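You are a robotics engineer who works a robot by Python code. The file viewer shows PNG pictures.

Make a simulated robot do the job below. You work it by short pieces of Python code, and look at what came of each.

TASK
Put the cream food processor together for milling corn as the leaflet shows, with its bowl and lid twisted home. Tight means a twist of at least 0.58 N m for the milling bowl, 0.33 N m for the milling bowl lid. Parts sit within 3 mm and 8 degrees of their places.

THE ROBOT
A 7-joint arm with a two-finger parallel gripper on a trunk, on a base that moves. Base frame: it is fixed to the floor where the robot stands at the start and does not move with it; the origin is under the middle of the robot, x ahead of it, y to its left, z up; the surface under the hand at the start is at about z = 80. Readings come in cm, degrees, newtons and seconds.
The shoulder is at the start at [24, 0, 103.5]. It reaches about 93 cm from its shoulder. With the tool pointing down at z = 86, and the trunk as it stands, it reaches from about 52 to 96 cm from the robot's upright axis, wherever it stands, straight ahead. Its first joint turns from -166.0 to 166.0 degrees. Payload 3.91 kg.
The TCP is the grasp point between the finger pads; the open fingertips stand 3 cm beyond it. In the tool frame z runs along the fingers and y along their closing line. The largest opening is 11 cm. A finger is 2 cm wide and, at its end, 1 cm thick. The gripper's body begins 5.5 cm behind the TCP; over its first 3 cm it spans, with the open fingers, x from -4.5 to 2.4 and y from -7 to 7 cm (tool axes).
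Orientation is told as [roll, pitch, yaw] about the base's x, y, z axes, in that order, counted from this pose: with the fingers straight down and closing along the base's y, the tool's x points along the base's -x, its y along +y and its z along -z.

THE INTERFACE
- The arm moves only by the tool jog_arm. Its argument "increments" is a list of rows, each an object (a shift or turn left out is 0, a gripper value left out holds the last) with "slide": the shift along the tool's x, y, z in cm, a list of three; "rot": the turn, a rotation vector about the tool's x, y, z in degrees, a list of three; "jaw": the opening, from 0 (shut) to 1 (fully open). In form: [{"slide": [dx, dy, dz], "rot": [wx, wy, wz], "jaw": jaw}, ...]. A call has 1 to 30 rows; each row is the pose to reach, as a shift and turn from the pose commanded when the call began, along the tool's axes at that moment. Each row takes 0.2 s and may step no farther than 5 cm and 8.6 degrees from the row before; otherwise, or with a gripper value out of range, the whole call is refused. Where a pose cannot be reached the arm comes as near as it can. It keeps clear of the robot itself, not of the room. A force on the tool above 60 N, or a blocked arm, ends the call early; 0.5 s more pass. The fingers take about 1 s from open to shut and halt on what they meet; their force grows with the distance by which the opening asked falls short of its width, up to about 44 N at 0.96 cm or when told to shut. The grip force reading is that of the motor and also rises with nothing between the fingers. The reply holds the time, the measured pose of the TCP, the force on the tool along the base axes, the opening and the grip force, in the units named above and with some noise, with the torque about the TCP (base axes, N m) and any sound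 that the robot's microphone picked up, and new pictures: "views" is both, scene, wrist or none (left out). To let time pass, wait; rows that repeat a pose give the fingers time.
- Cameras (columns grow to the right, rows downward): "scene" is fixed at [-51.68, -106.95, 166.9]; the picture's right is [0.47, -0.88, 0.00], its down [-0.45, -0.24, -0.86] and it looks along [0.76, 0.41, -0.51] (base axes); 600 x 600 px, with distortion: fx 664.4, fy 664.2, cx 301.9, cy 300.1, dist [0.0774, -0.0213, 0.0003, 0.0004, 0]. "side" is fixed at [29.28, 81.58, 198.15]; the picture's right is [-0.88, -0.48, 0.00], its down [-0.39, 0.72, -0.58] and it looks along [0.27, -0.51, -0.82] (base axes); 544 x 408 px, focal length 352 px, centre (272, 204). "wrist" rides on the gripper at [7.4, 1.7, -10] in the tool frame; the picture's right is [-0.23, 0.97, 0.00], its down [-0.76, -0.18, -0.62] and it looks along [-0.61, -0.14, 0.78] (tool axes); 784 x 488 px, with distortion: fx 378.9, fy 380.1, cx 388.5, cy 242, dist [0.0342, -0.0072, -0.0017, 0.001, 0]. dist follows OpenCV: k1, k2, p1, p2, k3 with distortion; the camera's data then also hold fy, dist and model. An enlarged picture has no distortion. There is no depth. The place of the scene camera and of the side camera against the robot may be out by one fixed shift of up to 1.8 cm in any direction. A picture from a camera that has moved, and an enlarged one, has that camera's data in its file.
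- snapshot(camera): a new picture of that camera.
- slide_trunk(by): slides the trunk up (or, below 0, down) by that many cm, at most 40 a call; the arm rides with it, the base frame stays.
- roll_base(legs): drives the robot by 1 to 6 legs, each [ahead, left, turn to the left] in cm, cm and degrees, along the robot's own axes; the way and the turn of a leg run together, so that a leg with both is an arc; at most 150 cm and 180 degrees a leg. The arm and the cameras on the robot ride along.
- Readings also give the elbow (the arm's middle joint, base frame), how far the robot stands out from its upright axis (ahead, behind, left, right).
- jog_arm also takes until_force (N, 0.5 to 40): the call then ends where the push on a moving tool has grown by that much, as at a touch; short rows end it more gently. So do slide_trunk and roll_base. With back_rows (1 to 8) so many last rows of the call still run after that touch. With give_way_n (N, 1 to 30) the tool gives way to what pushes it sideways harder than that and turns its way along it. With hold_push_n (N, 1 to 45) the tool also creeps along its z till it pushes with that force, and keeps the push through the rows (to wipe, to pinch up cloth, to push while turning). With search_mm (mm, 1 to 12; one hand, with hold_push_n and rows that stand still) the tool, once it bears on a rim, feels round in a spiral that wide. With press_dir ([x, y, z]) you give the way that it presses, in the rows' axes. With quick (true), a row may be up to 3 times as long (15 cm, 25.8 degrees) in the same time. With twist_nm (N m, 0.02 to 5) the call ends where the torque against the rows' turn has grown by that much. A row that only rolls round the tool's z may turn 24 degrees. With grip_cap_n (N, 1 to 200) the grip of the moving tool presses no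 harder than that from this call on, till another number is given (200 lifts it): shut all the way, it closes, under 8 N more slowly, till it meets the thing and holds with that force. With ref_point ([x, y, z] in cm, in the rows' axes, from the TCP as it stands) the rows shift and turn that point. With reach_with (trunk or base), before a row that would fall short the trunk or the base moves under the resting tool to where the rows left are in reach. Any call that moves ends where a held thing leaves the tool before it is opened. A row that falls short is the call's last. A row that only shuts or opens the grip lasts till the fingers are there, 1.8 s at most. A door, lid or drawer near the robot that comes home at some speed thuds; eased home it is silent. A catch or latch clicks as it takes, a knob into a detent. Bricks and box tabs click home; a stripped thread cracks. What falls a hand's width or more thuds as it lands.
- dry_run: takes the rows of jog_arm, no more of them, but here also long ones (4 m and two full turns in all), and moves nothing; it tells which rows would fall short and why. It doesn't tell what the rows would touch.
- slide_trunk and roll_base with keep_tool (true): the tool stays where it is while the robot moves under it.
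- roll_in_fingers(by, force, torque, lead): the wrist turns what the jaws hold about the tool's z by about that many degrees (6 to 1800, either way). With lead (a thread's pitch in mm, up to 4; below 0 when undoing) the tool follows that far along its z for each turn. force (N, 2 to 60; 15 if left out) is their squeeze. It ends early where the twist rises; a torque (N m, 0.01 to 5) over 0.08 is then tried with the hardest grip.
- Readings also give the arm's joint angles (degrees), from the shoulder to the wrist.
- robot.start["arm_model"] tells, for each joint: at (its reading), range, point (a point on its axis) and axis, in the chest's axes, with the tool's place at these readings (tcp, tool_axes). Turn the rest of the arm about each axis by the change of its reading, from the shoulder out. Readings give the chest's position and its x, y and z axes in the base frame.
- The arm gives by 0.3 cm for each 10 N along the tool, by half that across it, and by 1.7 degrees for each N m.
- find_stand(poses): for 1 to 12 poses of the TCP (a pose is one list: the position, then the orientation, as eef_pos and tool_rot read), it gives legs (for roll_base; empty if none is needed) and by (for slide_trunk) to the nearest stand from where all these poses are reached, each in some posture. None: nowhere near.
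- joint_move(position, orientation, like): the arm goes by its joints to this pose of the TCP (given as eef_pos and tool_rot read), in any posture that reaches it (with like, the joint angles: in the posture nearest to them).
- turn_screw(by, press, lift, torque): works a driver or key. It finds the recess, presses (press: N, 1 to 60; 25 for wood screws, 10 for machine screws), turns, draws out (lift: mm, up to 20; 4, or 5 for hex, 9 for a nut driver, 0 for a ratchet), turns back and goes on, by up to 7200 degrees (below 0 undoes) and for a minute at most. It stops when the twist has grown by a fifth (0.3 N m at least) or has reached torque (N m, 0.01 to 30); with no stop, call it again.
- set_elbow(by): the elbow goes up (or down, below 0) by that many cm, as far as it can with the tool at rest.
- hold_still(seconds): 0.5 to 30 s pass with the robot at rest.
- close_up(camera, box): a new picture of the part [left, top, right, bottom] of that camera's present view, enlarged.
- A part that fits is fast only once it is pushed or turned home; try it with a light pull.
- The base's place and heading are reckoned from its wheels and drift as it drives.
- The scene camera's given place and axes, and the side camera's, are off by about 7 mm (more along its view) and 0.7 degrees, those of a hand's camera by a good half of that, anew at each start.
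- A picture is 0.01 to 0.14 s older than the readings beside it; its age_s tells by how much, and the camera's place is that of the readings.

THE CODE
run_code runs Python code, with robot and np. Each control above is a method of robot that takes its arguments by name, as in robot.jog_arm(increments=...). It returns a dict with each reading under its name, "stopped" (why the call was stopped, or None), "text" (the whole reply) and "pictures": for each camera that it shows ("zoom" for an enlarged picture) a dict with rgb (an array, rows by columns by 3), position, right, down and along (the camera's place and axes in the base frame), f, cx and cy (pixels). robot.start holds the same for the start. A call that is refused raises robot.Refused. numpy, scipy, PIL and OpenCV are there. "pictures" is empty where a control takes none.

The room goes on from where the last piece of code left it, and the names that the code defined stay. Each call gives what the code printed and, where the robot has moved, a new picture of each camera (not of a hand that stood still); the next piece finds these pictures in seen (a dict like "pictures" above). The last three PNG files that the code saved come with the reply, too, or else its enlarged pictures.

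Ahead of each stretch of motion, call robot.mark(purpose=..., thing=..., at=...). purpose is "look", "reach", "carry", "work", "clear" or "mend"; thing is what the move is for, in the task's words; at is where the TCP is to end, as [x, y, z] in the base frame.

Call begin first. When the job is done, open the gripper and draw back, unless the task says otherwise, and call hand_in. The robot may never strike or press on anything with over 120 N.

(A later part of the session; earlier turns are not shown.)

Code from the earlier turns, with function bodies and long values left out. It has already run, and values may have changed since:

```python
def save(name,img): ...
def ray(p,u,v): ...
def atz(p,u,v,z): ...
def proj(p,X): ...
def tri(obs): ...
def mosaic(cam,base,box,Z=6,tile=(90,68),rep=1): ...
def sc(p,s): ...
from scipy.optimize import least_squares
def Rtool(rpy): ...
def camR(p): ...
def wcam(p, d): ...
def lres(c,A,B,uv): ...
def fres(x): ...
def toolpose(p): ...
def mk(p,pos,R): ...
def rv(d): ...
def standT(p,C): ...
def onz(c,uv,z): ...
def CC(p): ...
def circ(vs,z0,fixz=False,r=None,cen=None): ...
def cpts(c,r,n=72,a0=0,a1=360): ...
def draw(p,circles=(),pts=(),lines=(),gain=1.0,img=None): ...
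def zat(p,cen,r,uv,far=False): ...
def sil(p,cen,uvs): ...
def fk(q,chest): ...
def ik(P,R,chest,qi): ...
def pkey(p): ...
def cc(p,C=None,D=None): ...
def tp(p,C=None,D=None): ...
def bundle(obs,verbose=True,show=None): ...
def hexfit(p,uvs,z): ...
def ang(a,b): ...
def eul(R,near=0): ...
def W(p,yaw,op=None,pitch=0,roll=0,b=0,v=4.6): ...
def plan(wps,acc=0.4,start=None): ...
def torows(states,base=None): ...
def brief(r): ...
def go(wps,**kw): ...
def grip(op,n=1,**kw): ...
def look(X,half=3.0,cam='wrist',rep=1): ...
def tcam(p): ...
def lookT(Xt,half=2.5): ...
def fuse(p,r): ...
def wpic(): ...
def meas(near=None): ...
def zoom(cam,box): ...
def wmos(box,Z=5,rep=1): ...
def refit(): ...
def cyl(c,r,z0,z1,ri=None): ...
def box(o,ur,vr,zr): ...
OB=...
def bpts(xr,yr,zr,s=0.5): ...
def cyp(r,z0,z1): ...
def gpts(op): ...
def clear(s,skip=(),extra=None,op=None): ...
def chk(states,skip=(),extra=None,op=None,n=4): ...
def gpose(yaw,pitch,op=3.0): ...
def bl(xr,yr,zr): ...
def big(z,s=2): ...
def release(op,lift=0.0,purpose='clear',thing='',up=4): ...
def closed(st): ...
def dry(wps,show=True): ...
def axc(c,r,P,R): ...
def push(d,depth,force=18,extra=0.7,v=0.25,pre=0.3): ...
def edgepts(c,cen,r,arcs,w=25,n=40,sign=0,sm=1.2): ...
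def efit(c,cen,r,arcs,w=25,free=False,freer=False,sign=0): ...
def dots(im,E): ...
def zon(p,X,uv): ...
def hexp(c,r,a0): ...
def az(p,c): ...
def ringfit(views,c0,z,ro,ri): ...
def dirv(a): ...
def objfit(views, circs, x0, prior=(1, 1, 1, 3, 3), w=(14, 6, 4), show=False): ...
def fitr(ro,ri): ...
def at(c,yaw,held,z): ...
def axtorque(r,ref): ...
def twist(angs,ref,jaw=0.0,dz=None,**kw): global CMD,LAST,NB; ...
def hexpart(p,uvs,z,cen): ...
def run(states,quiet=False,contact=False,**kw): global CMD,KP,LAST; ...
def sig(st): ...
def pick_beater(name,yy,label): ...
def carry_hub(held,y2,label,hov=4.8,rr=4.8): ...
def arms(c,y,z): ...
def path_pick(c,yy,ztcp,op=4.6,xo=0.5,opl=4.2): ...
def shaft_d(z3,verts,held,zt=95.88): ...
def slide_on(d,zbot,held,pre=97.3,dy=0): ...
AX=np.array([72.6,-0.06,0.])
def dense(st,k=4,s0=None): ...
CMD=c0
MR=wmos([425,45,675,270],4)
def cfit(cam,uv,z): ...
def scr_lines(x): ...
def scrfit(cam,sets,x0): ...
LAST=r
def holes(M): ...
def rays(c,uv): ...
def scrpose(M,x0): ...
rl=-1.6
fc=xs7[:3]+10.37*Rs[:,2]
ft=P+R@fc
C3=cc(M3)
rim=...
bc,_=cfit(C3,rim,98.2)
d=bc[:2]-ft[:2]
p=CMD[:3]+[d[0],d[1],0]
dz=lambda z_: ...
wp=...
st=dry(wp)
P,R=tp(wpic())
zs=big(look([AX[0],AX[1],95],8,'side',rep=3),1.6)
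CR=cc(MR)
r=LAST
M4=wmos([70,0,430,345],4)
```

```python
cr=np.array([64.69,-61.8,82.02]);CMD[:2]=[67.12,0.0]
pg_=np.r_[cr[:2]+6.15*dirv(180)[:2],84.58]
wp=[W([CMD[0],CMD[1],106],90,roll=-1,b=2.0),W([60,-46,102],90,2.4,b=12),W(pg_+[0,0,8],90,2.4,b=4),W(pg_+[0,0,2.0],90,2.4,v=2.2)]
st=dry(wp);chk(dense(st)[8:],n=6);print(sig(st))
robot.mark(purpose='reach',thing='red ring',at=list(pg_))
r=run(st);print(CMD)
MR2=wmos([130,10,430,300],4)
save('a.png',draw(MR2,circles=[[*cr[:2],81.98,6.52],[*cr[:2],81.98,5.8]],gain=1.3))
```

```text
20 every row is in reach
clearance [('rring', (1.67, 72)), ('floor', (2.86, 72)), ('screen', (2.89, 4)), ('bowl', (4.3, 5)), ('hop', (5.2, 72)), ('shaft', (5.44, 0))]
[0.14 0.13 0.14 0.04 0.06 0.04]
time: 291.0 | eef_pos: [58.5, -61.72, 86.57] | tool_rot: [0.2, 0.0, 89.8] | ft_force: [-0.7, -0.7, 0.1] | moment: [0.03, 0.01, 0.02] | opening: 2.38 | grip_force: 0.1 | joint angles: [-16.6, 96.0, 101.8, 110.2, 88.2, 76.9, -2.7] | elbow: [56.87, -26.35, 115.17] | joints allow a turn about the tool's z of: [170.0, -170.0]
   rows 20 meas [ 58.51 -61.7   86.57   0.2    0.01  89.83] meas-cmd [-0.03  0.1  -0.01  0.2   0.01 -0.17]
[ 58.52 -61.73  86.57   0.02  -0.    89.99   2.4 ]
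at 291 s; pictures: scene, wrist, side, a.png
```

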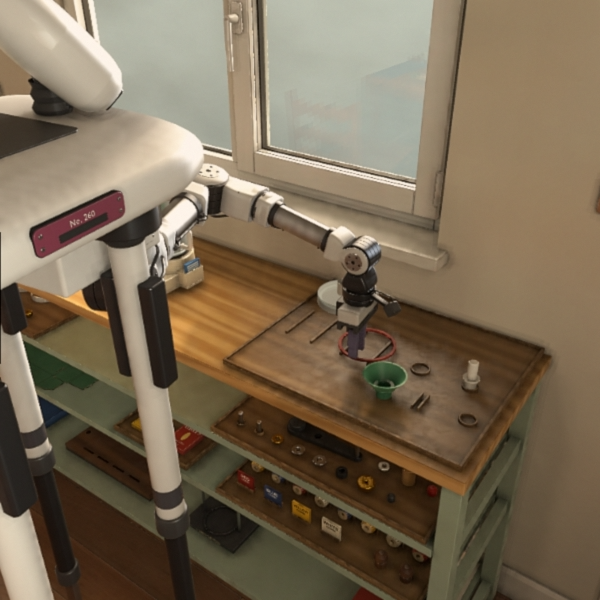

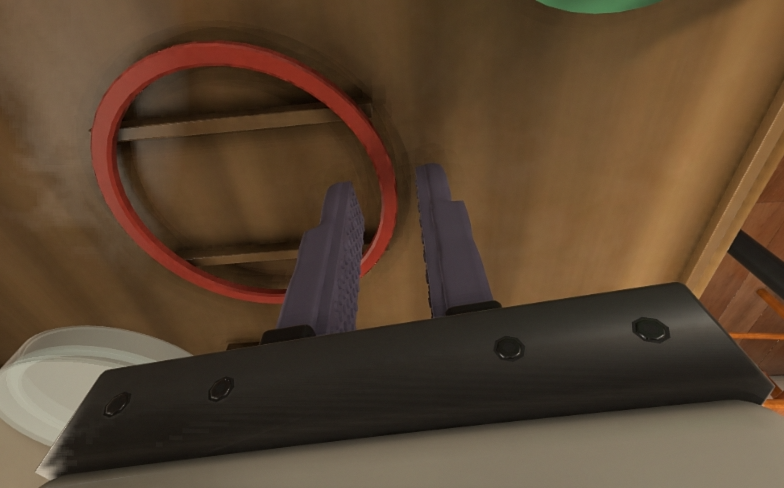

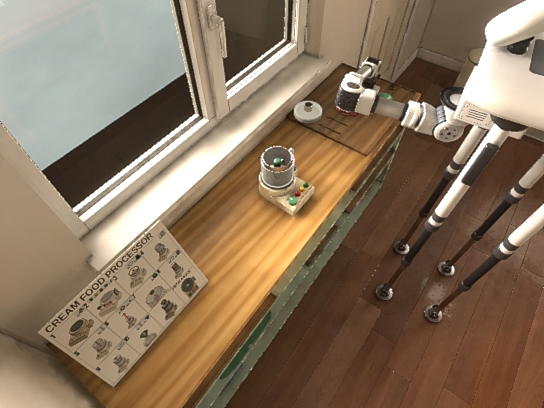

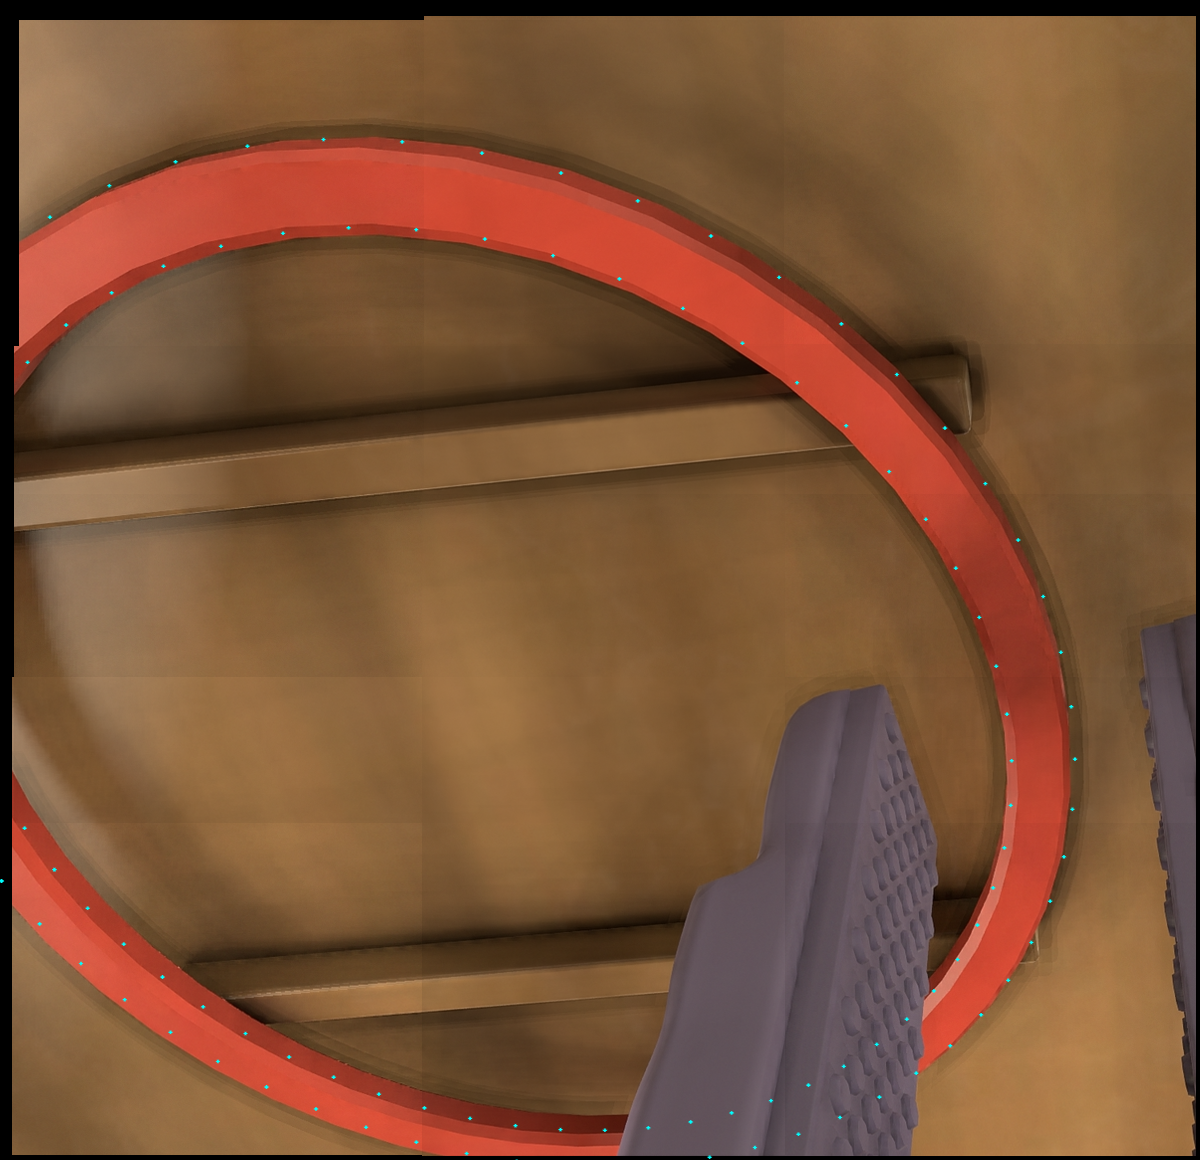

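```python
pg_=np.array([64.74-6.13,-61.74,84.55])
st=dry([W(pg_,90,1.8,v=1.0)])
robot.mark(purpose='reach',thing='red ring',at=list(pg_))
r=run(closed(st))
MR3=wmos([30,10,430,345],3)
save('a.png',draw(tcam(MR3),circles=[[0,-6.13,2.57,6.48],[0,-6.13,2.57,5.78]],gain=1.3))
```

```text
3 every row is in reach
time: 292.7 | eef_pos: [58.69, -61.86, 84.52] | tool_rot: [0.3, -0.1, 89.8] | ft_force: [0.6, 0.7, 0.2] | mean force: [-0.15, 0.03, 0.05] | moment: [0.01, 0.03, 0.02] | opening: 0.58 | grip_force: 44.1 | joint angles: [-16.0, 94.5, 103.8, 109.3, 90.0, 75.6, -2.7] | elbow: [57.07, -27.1, 114.03] | joints allow a turn about the tool's z of: [170.0, -170.0]
   rows 5 meas [ 58.67 -61.87  84.54   0.27  -0.01  89.88] meas-cmd [ 0.06 -0.13 -0.01  0.27 -0.01 -0.12]
at 293 s; pictures: scene, wrist, side, a.png
```

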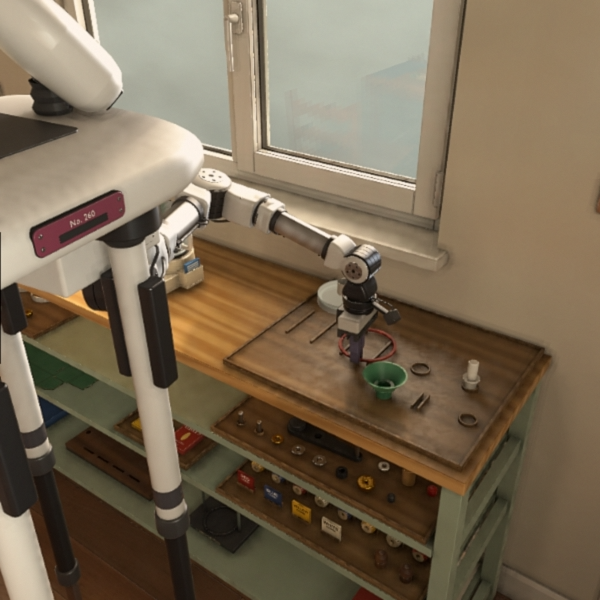

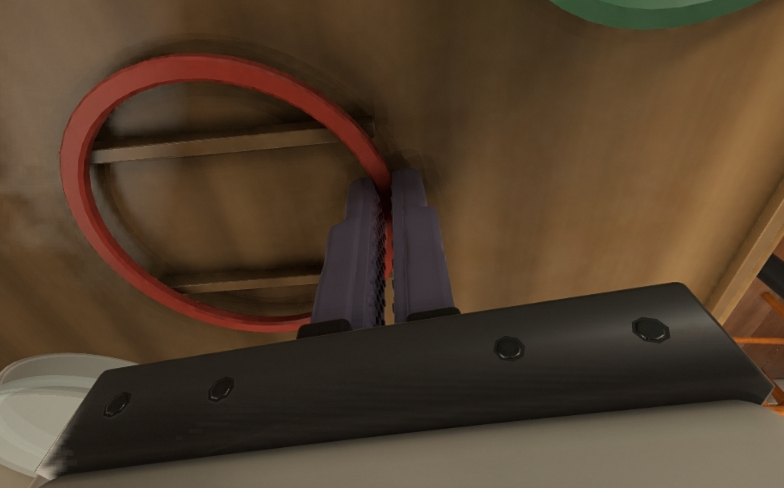

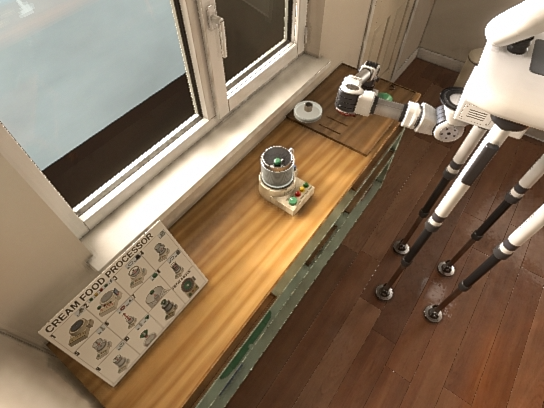

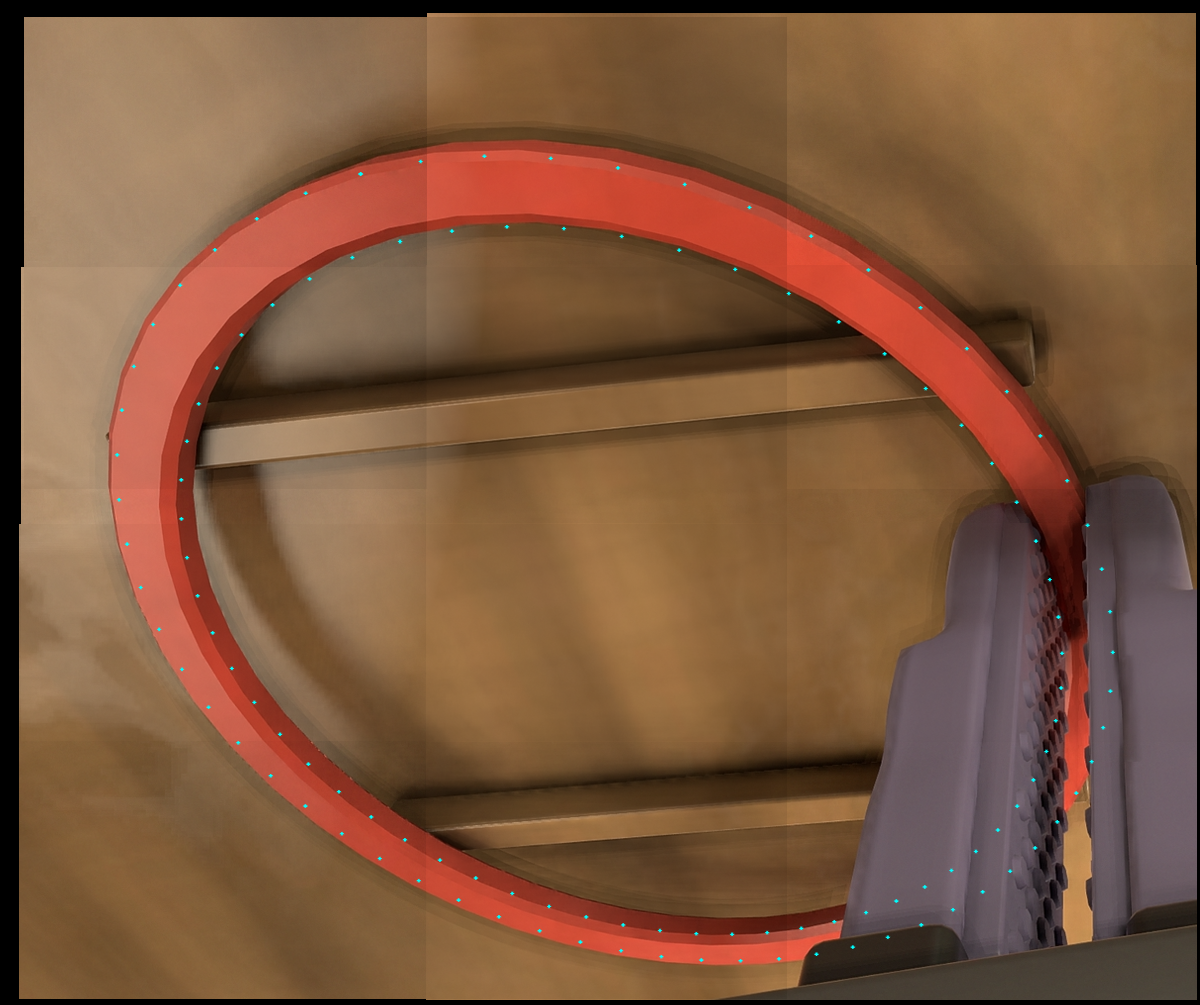

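```python
del OB['rring']
hc=np.array([0.02,-6.13,3.03]);HP=np.vstack([cpts(hc,6.5,36),cpts(hc,5.75,36)])
SX=np.array([72.63,0.02]);rl=2.0
ph=np.r_[SX,101.4]-Rtool([rl,0,90])@hc
wp=[W(CMD[:3]+[0.5,1,12],90,b=8,v=3.0),W([ph[0]-1,-22,ph[2]+1.6],90,roll=rl,b=10),W(ph,90,roll=rl,v=3.6)]
st=dry(plan(wp,acc=0.3));chk(dense(st)[4:],n=6,op=0.6,extra=HP)
robot.mark(purpose='carry',thing='red ring',at=list(ph-[0,0,1.6]))
r=run(st)
MR4=wmos([30,10,430,345],3);P,R=tp(MR4)
im=draw(tcam(MR4),circles=[[0,-6.13,2.57,6.48],[0,-6.13,2.57,5.78]],gain=1.0)
save('a.png',draw(MR4,lines=[cpts(np.r_[SX,99.65],5.48)],img=im))
```

```text
21 every row is in reach
clearance [('screen', (1.5, 80)), ('floor', (2.1, 0)), ('bowl', (2.97, 80)), ('shaft', (3.97, 71)), ('handle', (4.46, 77)), ('hop', (5.76, 0))]
time: 297.4 | eef_pos: [66.54, -0.01, 104.53] | tool_rot: [1.8, 0.1, 90.2] | ft_force: [-0.3, -0.8, 0.1] | moment: [-0.03, -0.03, 0.02] | opening: 0.57 | grip_force: 43.6 | joint angles: [-79.6, 102.0, 83.7, 84.3, 78.3, 99.1, 83.6] | elbow: [31.26, 0.36, 119.94] | joints allow a turn about the tool's z of: [90.0, -190.0]
   rows 21 meas [ 66.53  -0.01 104.55   1.81   0.06  90.18] meas-cmd [-0.08 -0.05 -0.09 -0.19  0.06  0.18]
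at 297 s; pictures: scene, wrist, side, a.png
```

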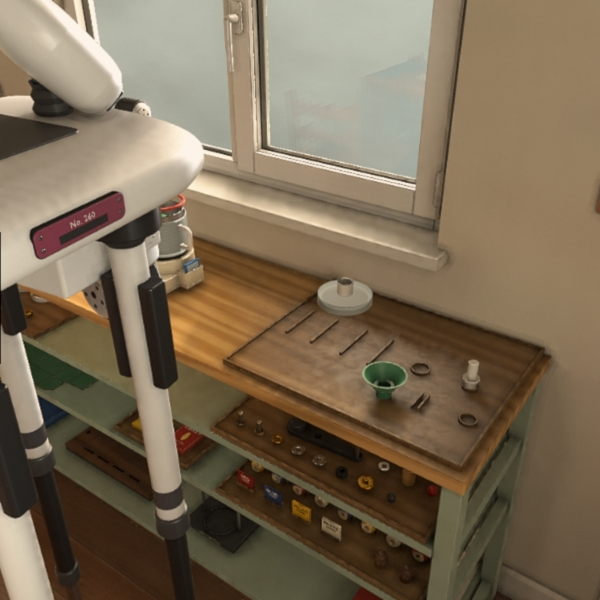

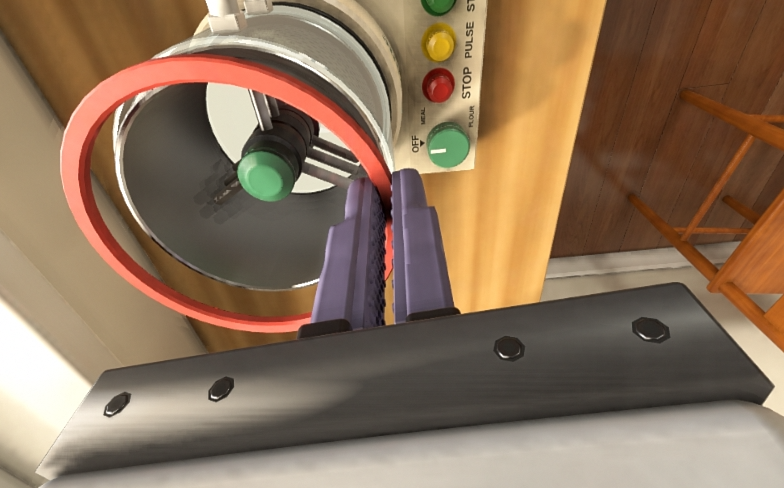

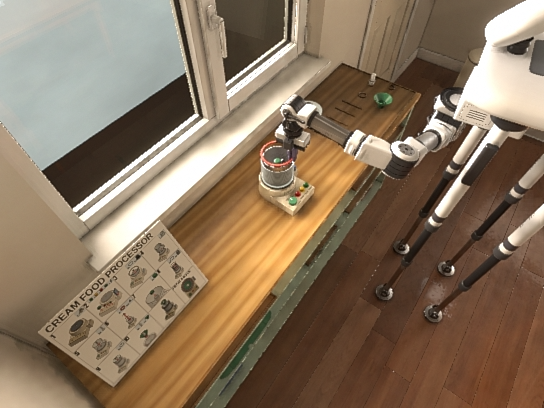

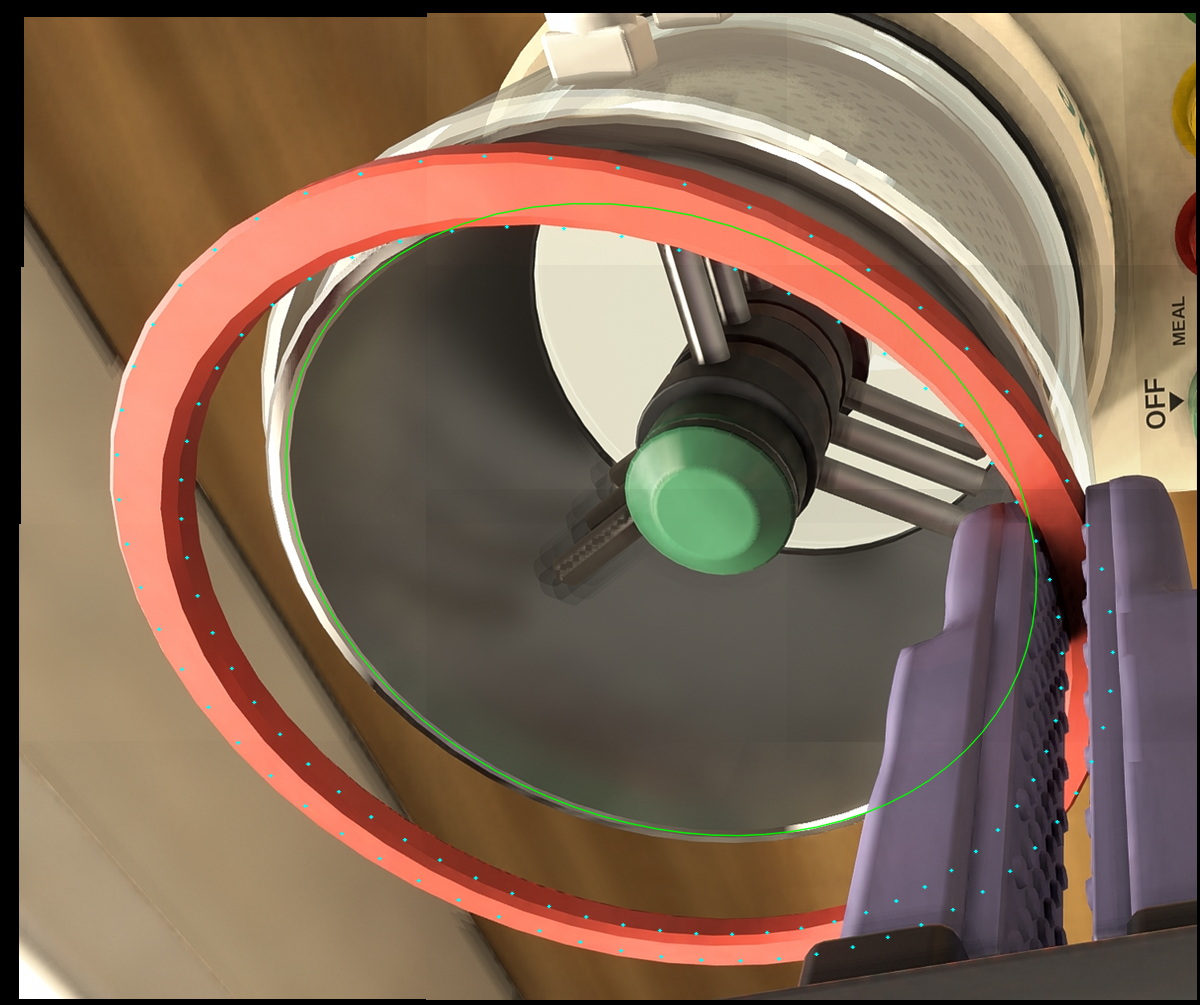

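```python
T4=tcam(MR4);C4=cc(MR4)
ro=[(112,470),(120,370),(180,278),(126,575),(190,700),(270,790),(370,865),(490,922),(620,958),(720,965),(800,960)]
rin=[(200,430),(250,320),(330,265),(440,230),(540,224),(660,240),(780,281),(880,341),(960,415),(1015,490)]
rib=[(196,480),(212,590),(265,695),(350,785),(450,850),(560,895),(680,917),(780,915),(840,905)]
print(cfit(T4,ro,2.62),cfit(T4,rin,2.62),cfit(T4,rib,2.97))
X=np.vstack([onz(T4,rin,2.62),onz(T4,rib,2.97)])[:,:2];s=least_squares(lambda x:np.linalg.norm(X-x[:2],axis=1)-x[2],[0,-6,5.7]);print('inner',s.x,s.fun.std())
sb=[(283,440),(288,520),(320,610),(385,700),(480,770),(600,819),(720,837),(830,823),(300,355),(350,290)]
for z_ in (99.55,99.65,99.75):
    X=onz(C4,sb,z_)[:,:2];s2=least_squares(lambda x:np.linalg.norm(X-x[:2],axis=1)-5.5,SX);print(z_,cfit(C4,sb,z_),s2.x)
print('nut',onz(C4,[(704,510)],97.7));hc=np.r_[s.x[:2],3.03];print('ring',P+R@hc)
C4b=cc(M4)
tb=[(118,730),(135,610),(215,490),(330,415),(560,374),(720,390),(890,445),(1060,548),(1200,695),(1283,900),(1265,1050),(1200,1160),(800,1299),(560,1252),(340,1128),(190,955)]
for z_ in (99.55,99.65,99.75): print(z_,cfit(C4b,tb,z_))
print('nut',onz(C4b,[(788,833)],97.7))
```

```text
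(array([-0.12, -6.35,  6.53]), 0.029) (array([ 0.06, -6.05,  5.74]), 0.023) (array([-0.1 , -6.35,  5.73]), 0.02)
inner [-0.05 -6.16  5.86] 0.054688300746109045
99.55 (array([72.86,  0.11,  5.49]), 0.036) [72.85  0.11]
99.65 (array([72.81,  0.06,  5.45]), 0.036) [72.75  0.05]
99.75 (array([72.76,  0.01,  5.42]), 0.036) [72.66 -0.01]
nut [[72.62 -0.13 97.7 ]]
ring [ 72.59   0.05 101.33]
99.55 (array([72.8 ,  0.1 ,  5.63]), 0.033)
99.65 (array([72.73,  0.04,  5.59]), 0.033)
99.75 (array([72.67, -0.03,  5.54]), 0.033)
nut [[72.63  0.03 97.7 ]]
at 297 s; pictures: none, as the robot has not moved
```

```python
hc=np.array([0.03,-6.08,3.03])
p=CMD[:3]+[0.11,-0.06,0];zc=(CMD[:3]+Rtool(CMD[3:6])@hc)[2];print(zc)
st=dry([W(p+[0,0,100.15-zc],90,roll=rl,v=0.6)])
r=run(st,until_force=4)
MR5=wmos([40,30,420,345],4);P,R=tp(MR5);print(P+R@hc)
save('a.png',draw(MR5,gain=0.95))
zs=big(look([AX[0],AX[1],99.7],6,'side',rep=3),1.8);save('b.png',draw(zs,gain=0.95))
```

```text
101.37150893627167
3 every row is in reach
time: 298.3 | eef_pos: [66.67, -0.04, 103.49] | tool_rot: [1.8, 0.1, 90.2] | ft_force: [1.3, -0.7, -0.5] | moment: [-0.01, 0.0, -0.01] | opening: 0.57 | grip_force: 43.6 | joint angles: [-79.6, 101.2, 84.5, 84.7, 79.0, 98.2, 83.4] | elbow: [31.43, 0.53, 119.55] | joints allow a turn about the tool's z of: [90.0, -210.0]
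   rows 3 meas [ 66.65  -0.03 103.5    1.83   0.12  90.14] meas-cmd [-0.03  0.    0.11 -0.17  0.12  0.14]
[ 72.63  -0.05 100.28]
at 298 s; pictures: scene, wrist, side, a.png, b.png
```

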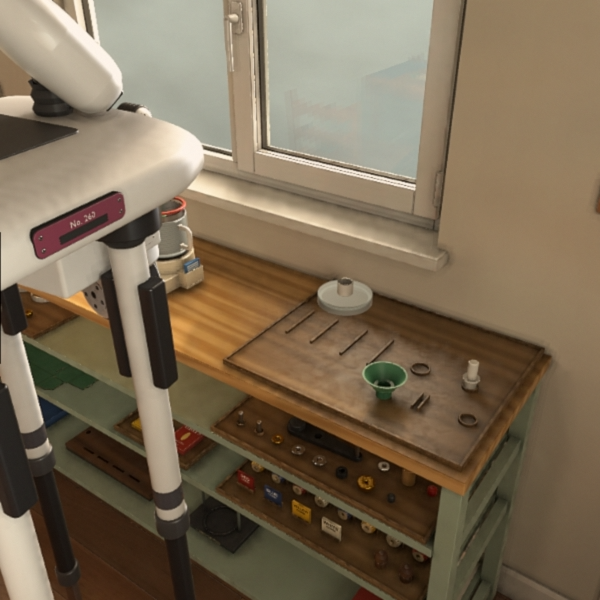

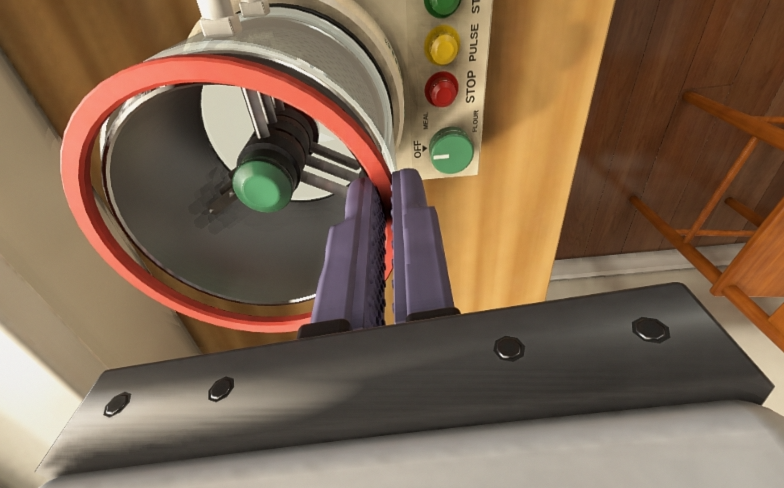

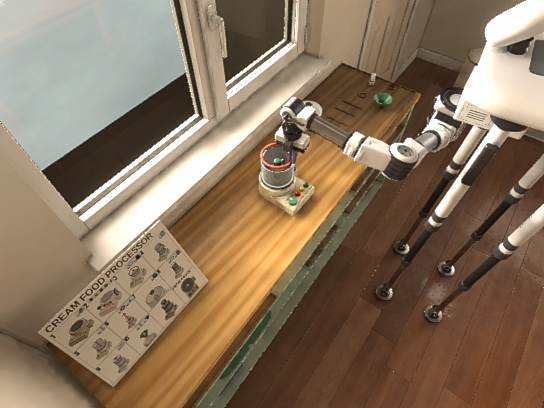

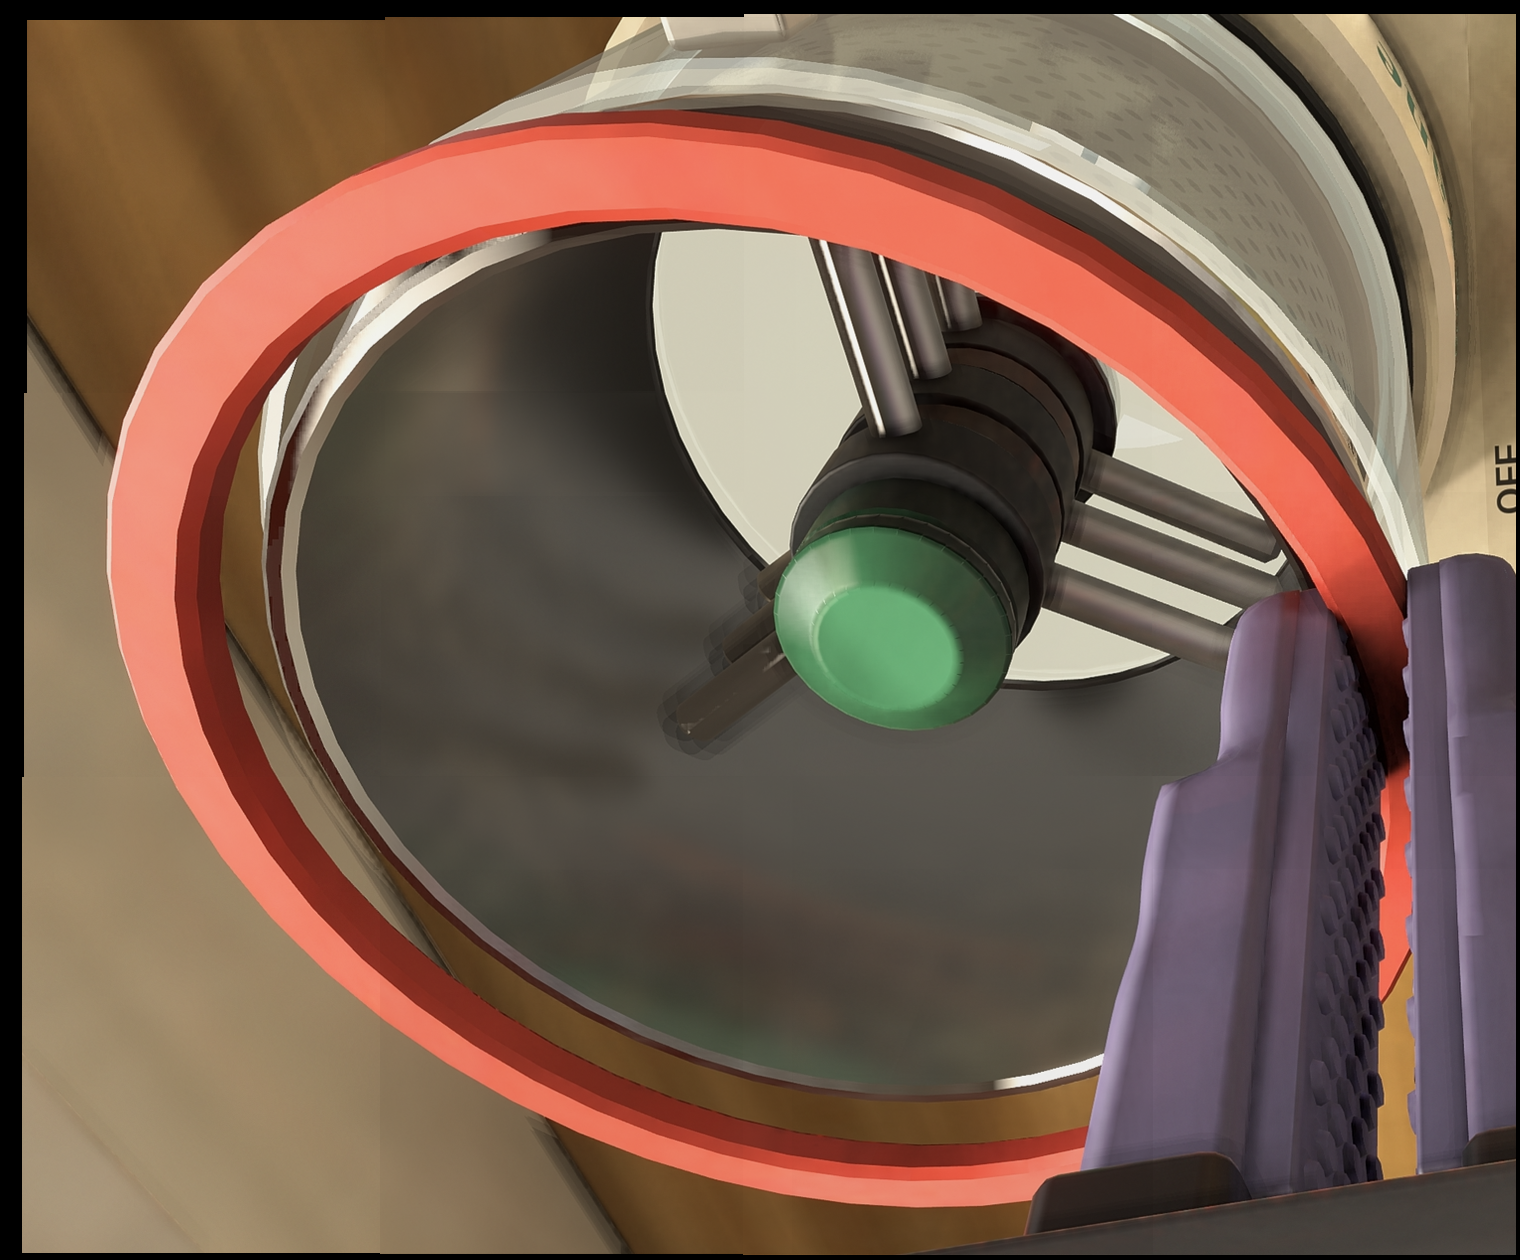

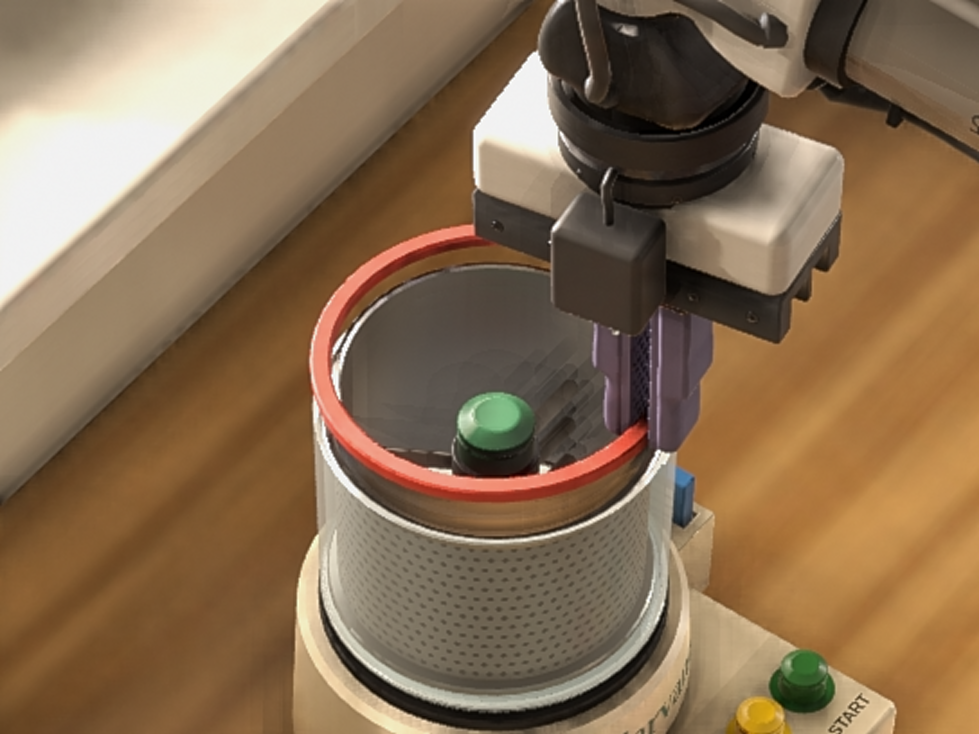

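```python
st=dry([W(CMD[:3]+[0,0,-0.72],90,roll=rl,v=0.3)])
r=run(st,until_force=3)
MR6=wmos([40,30,420,345],4);P,R=tp(MR6);print(P+R@hc)
save('a.png',draw(MR6,gain=0.95))
zs=big(look([AX[0],AX[1],99.7],6,'side',rep=3),1.8);save('b.png',draw(zs,gain=0.95))
```

```text
3 every row is in reach
time: 299.2 | eef_pos: [66.6, -0.06, 102.7] | tool_rot: [1.8, 0.1, 90.2] | ft_force: [0.0, -0.3, -0.1] | moment: [0.02, 0.0, 0.02] | opening: 0.57 | grip_force: 44.0 | joint angles: [-79.6, 100.7, 84.9, 85.1, 79.4, 97.7, 83.2] | elbow: [31.17, 0.7, 118.81] | joints allow a turn about the tool's z of: [90.0, -220.0]
   rows 3 meas [ 66.6   -0.03 102.73   1.84   0.13  90.21] meas-cmd [-0.09  0.    0.07 -0.16  0.13  0.21]
[72.57 -0.04 99.51]
at 299 s; pictures: scene, wrist, side, a.png, b.png
```

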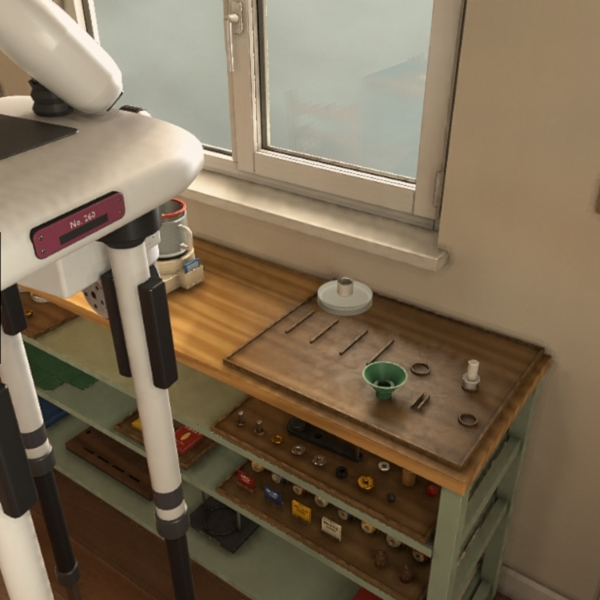

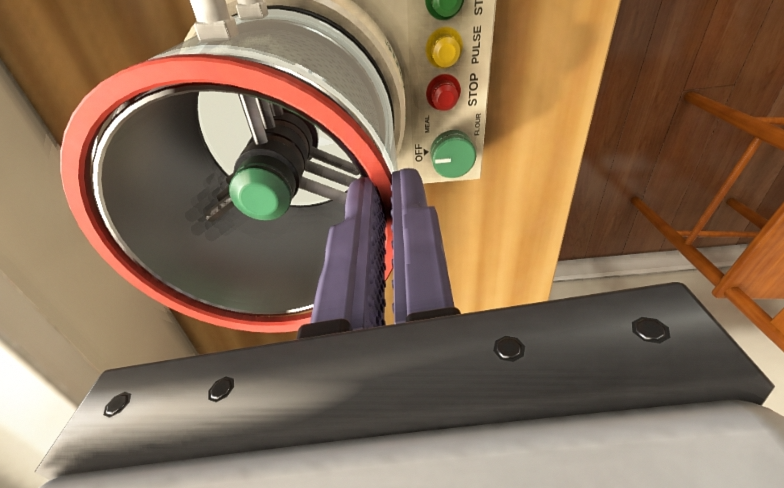

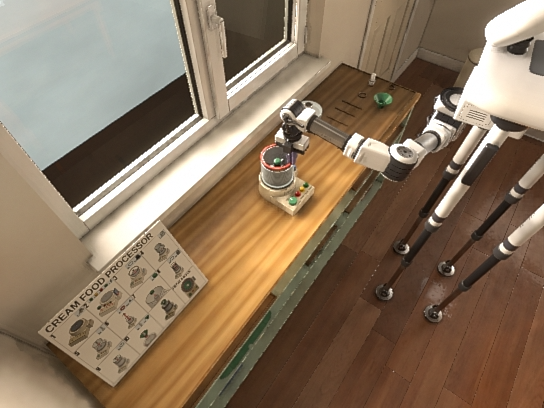

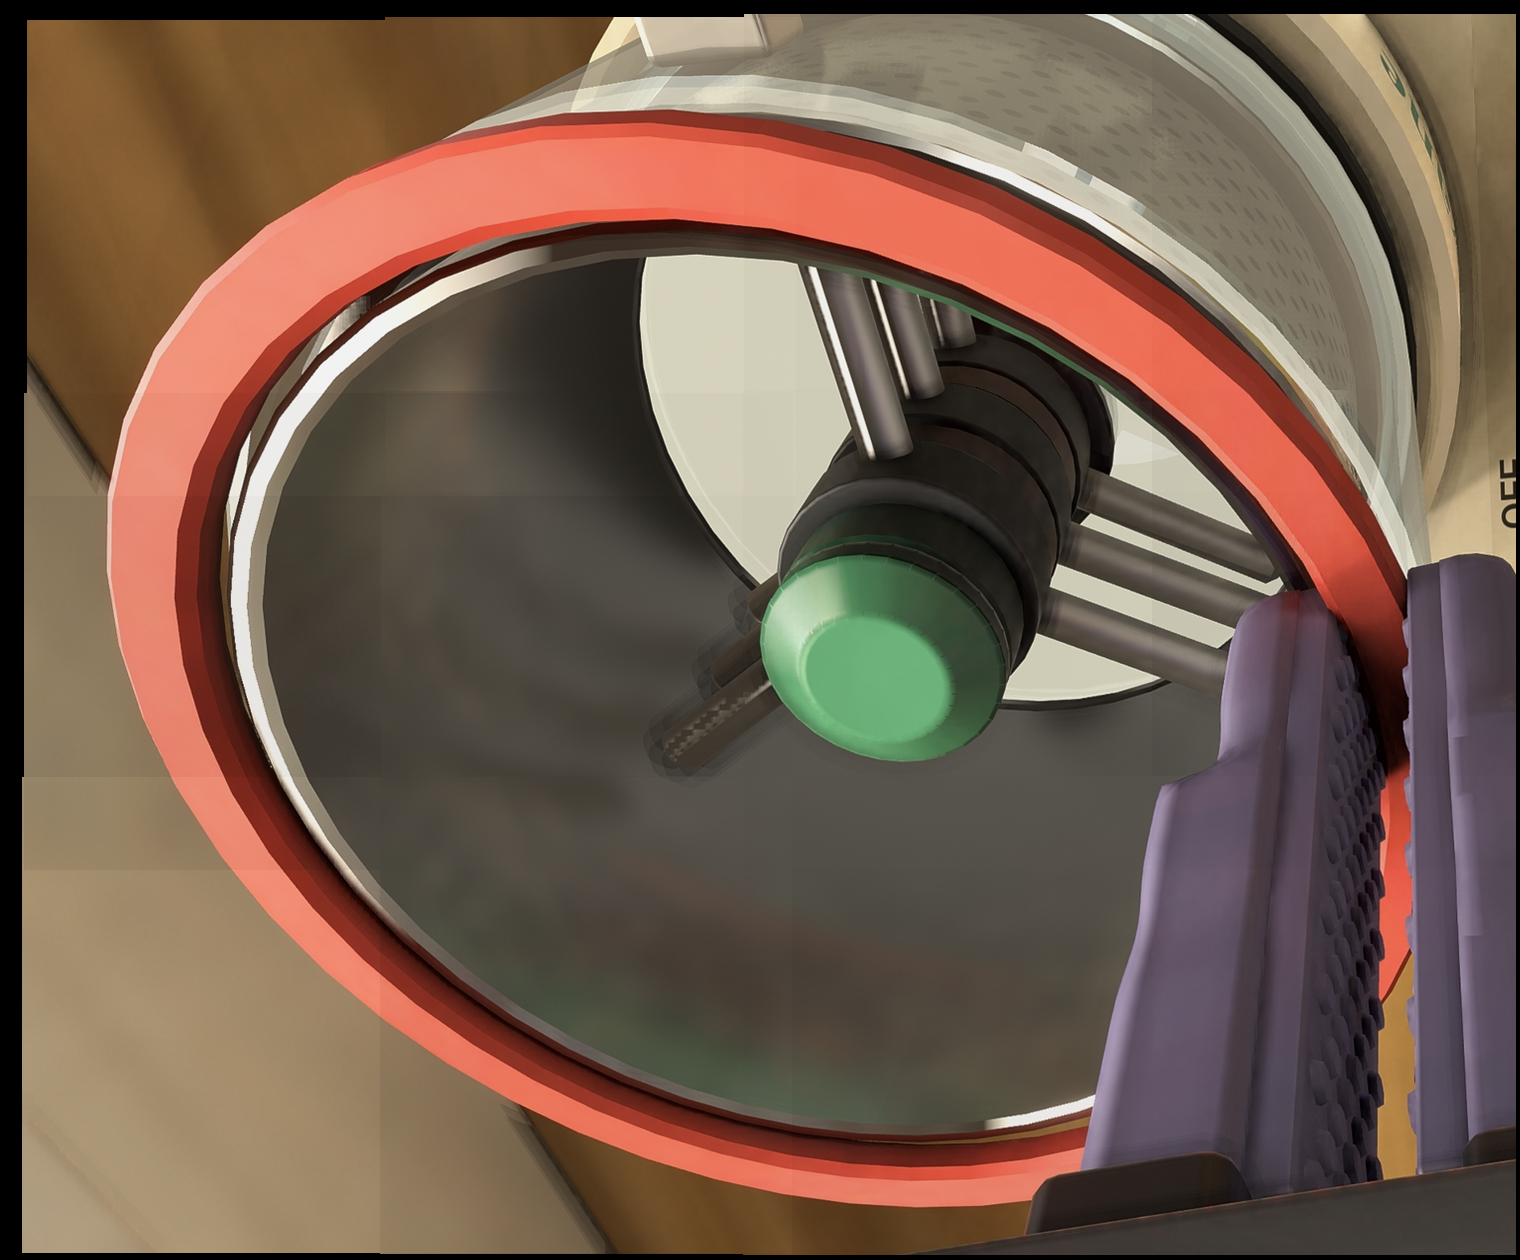

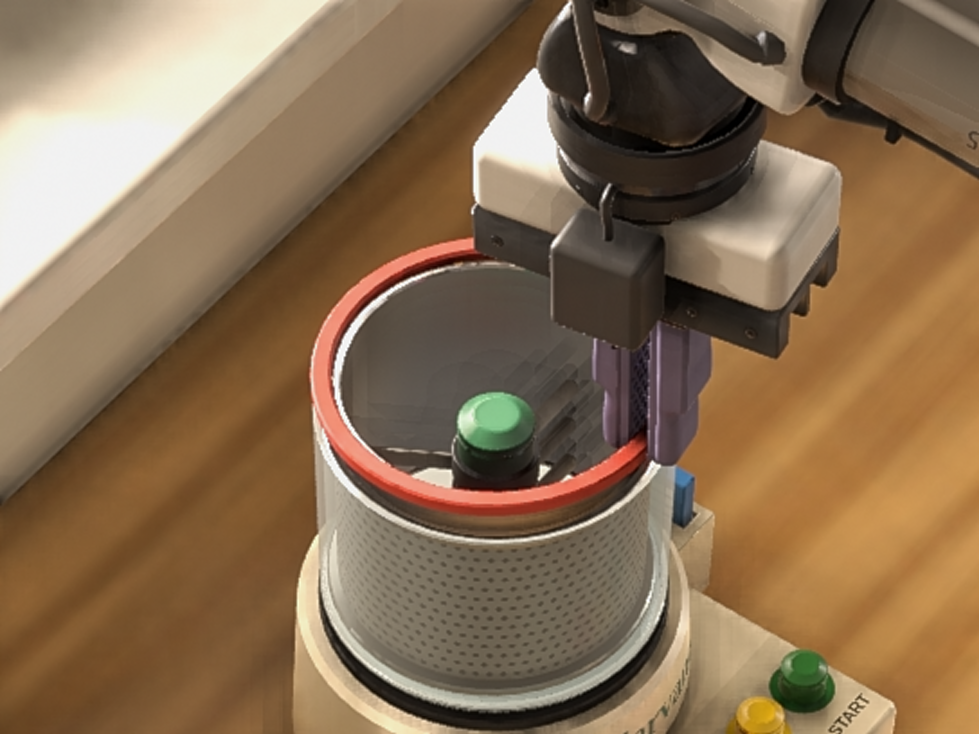

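```python
r=release(2.4,0.0,thing='red ring',up=4);print(brief(r))
MR7=wmos([40,0,420,345],3)
save('a.png',draw(MR7,gain=0.95,circles=[[AX[0],AX[1],98.65,6.5]]))
zs=big(look([AX[0],AX[1],98],6,'side',rep=3),1.8);save('b.png',draw(zs,gain=0.95))
zs=big(look([AX[0],AX[1],97],6,'scene',rep=3),1.6);save('c.png',draw(zs,gain=1.1))
```

```text
time: 300.0 | eef_pos: [66.61, -0.02, 102.7] | tool_rot: [1.8, 0.1, 90.2] | ft_force: [0.1, 0.0, 0.5] | mean force: [-0.36, -0.06, 0.77] | moment: [0.02, 0.01, -0.01] | opening: 2.35 | grip_force: 0.0 | joint angles: [-79.7, 100.6, 85.0, 85.1, 79.5, 97.6, 83.2] | elbow: [31.63, 0.7, 119.12] | joints allow a turn about the tool's z of: [90.0, -220.0]
at 300 s; pictures: scene, wrist, side, a.png, b.png, c.png
```

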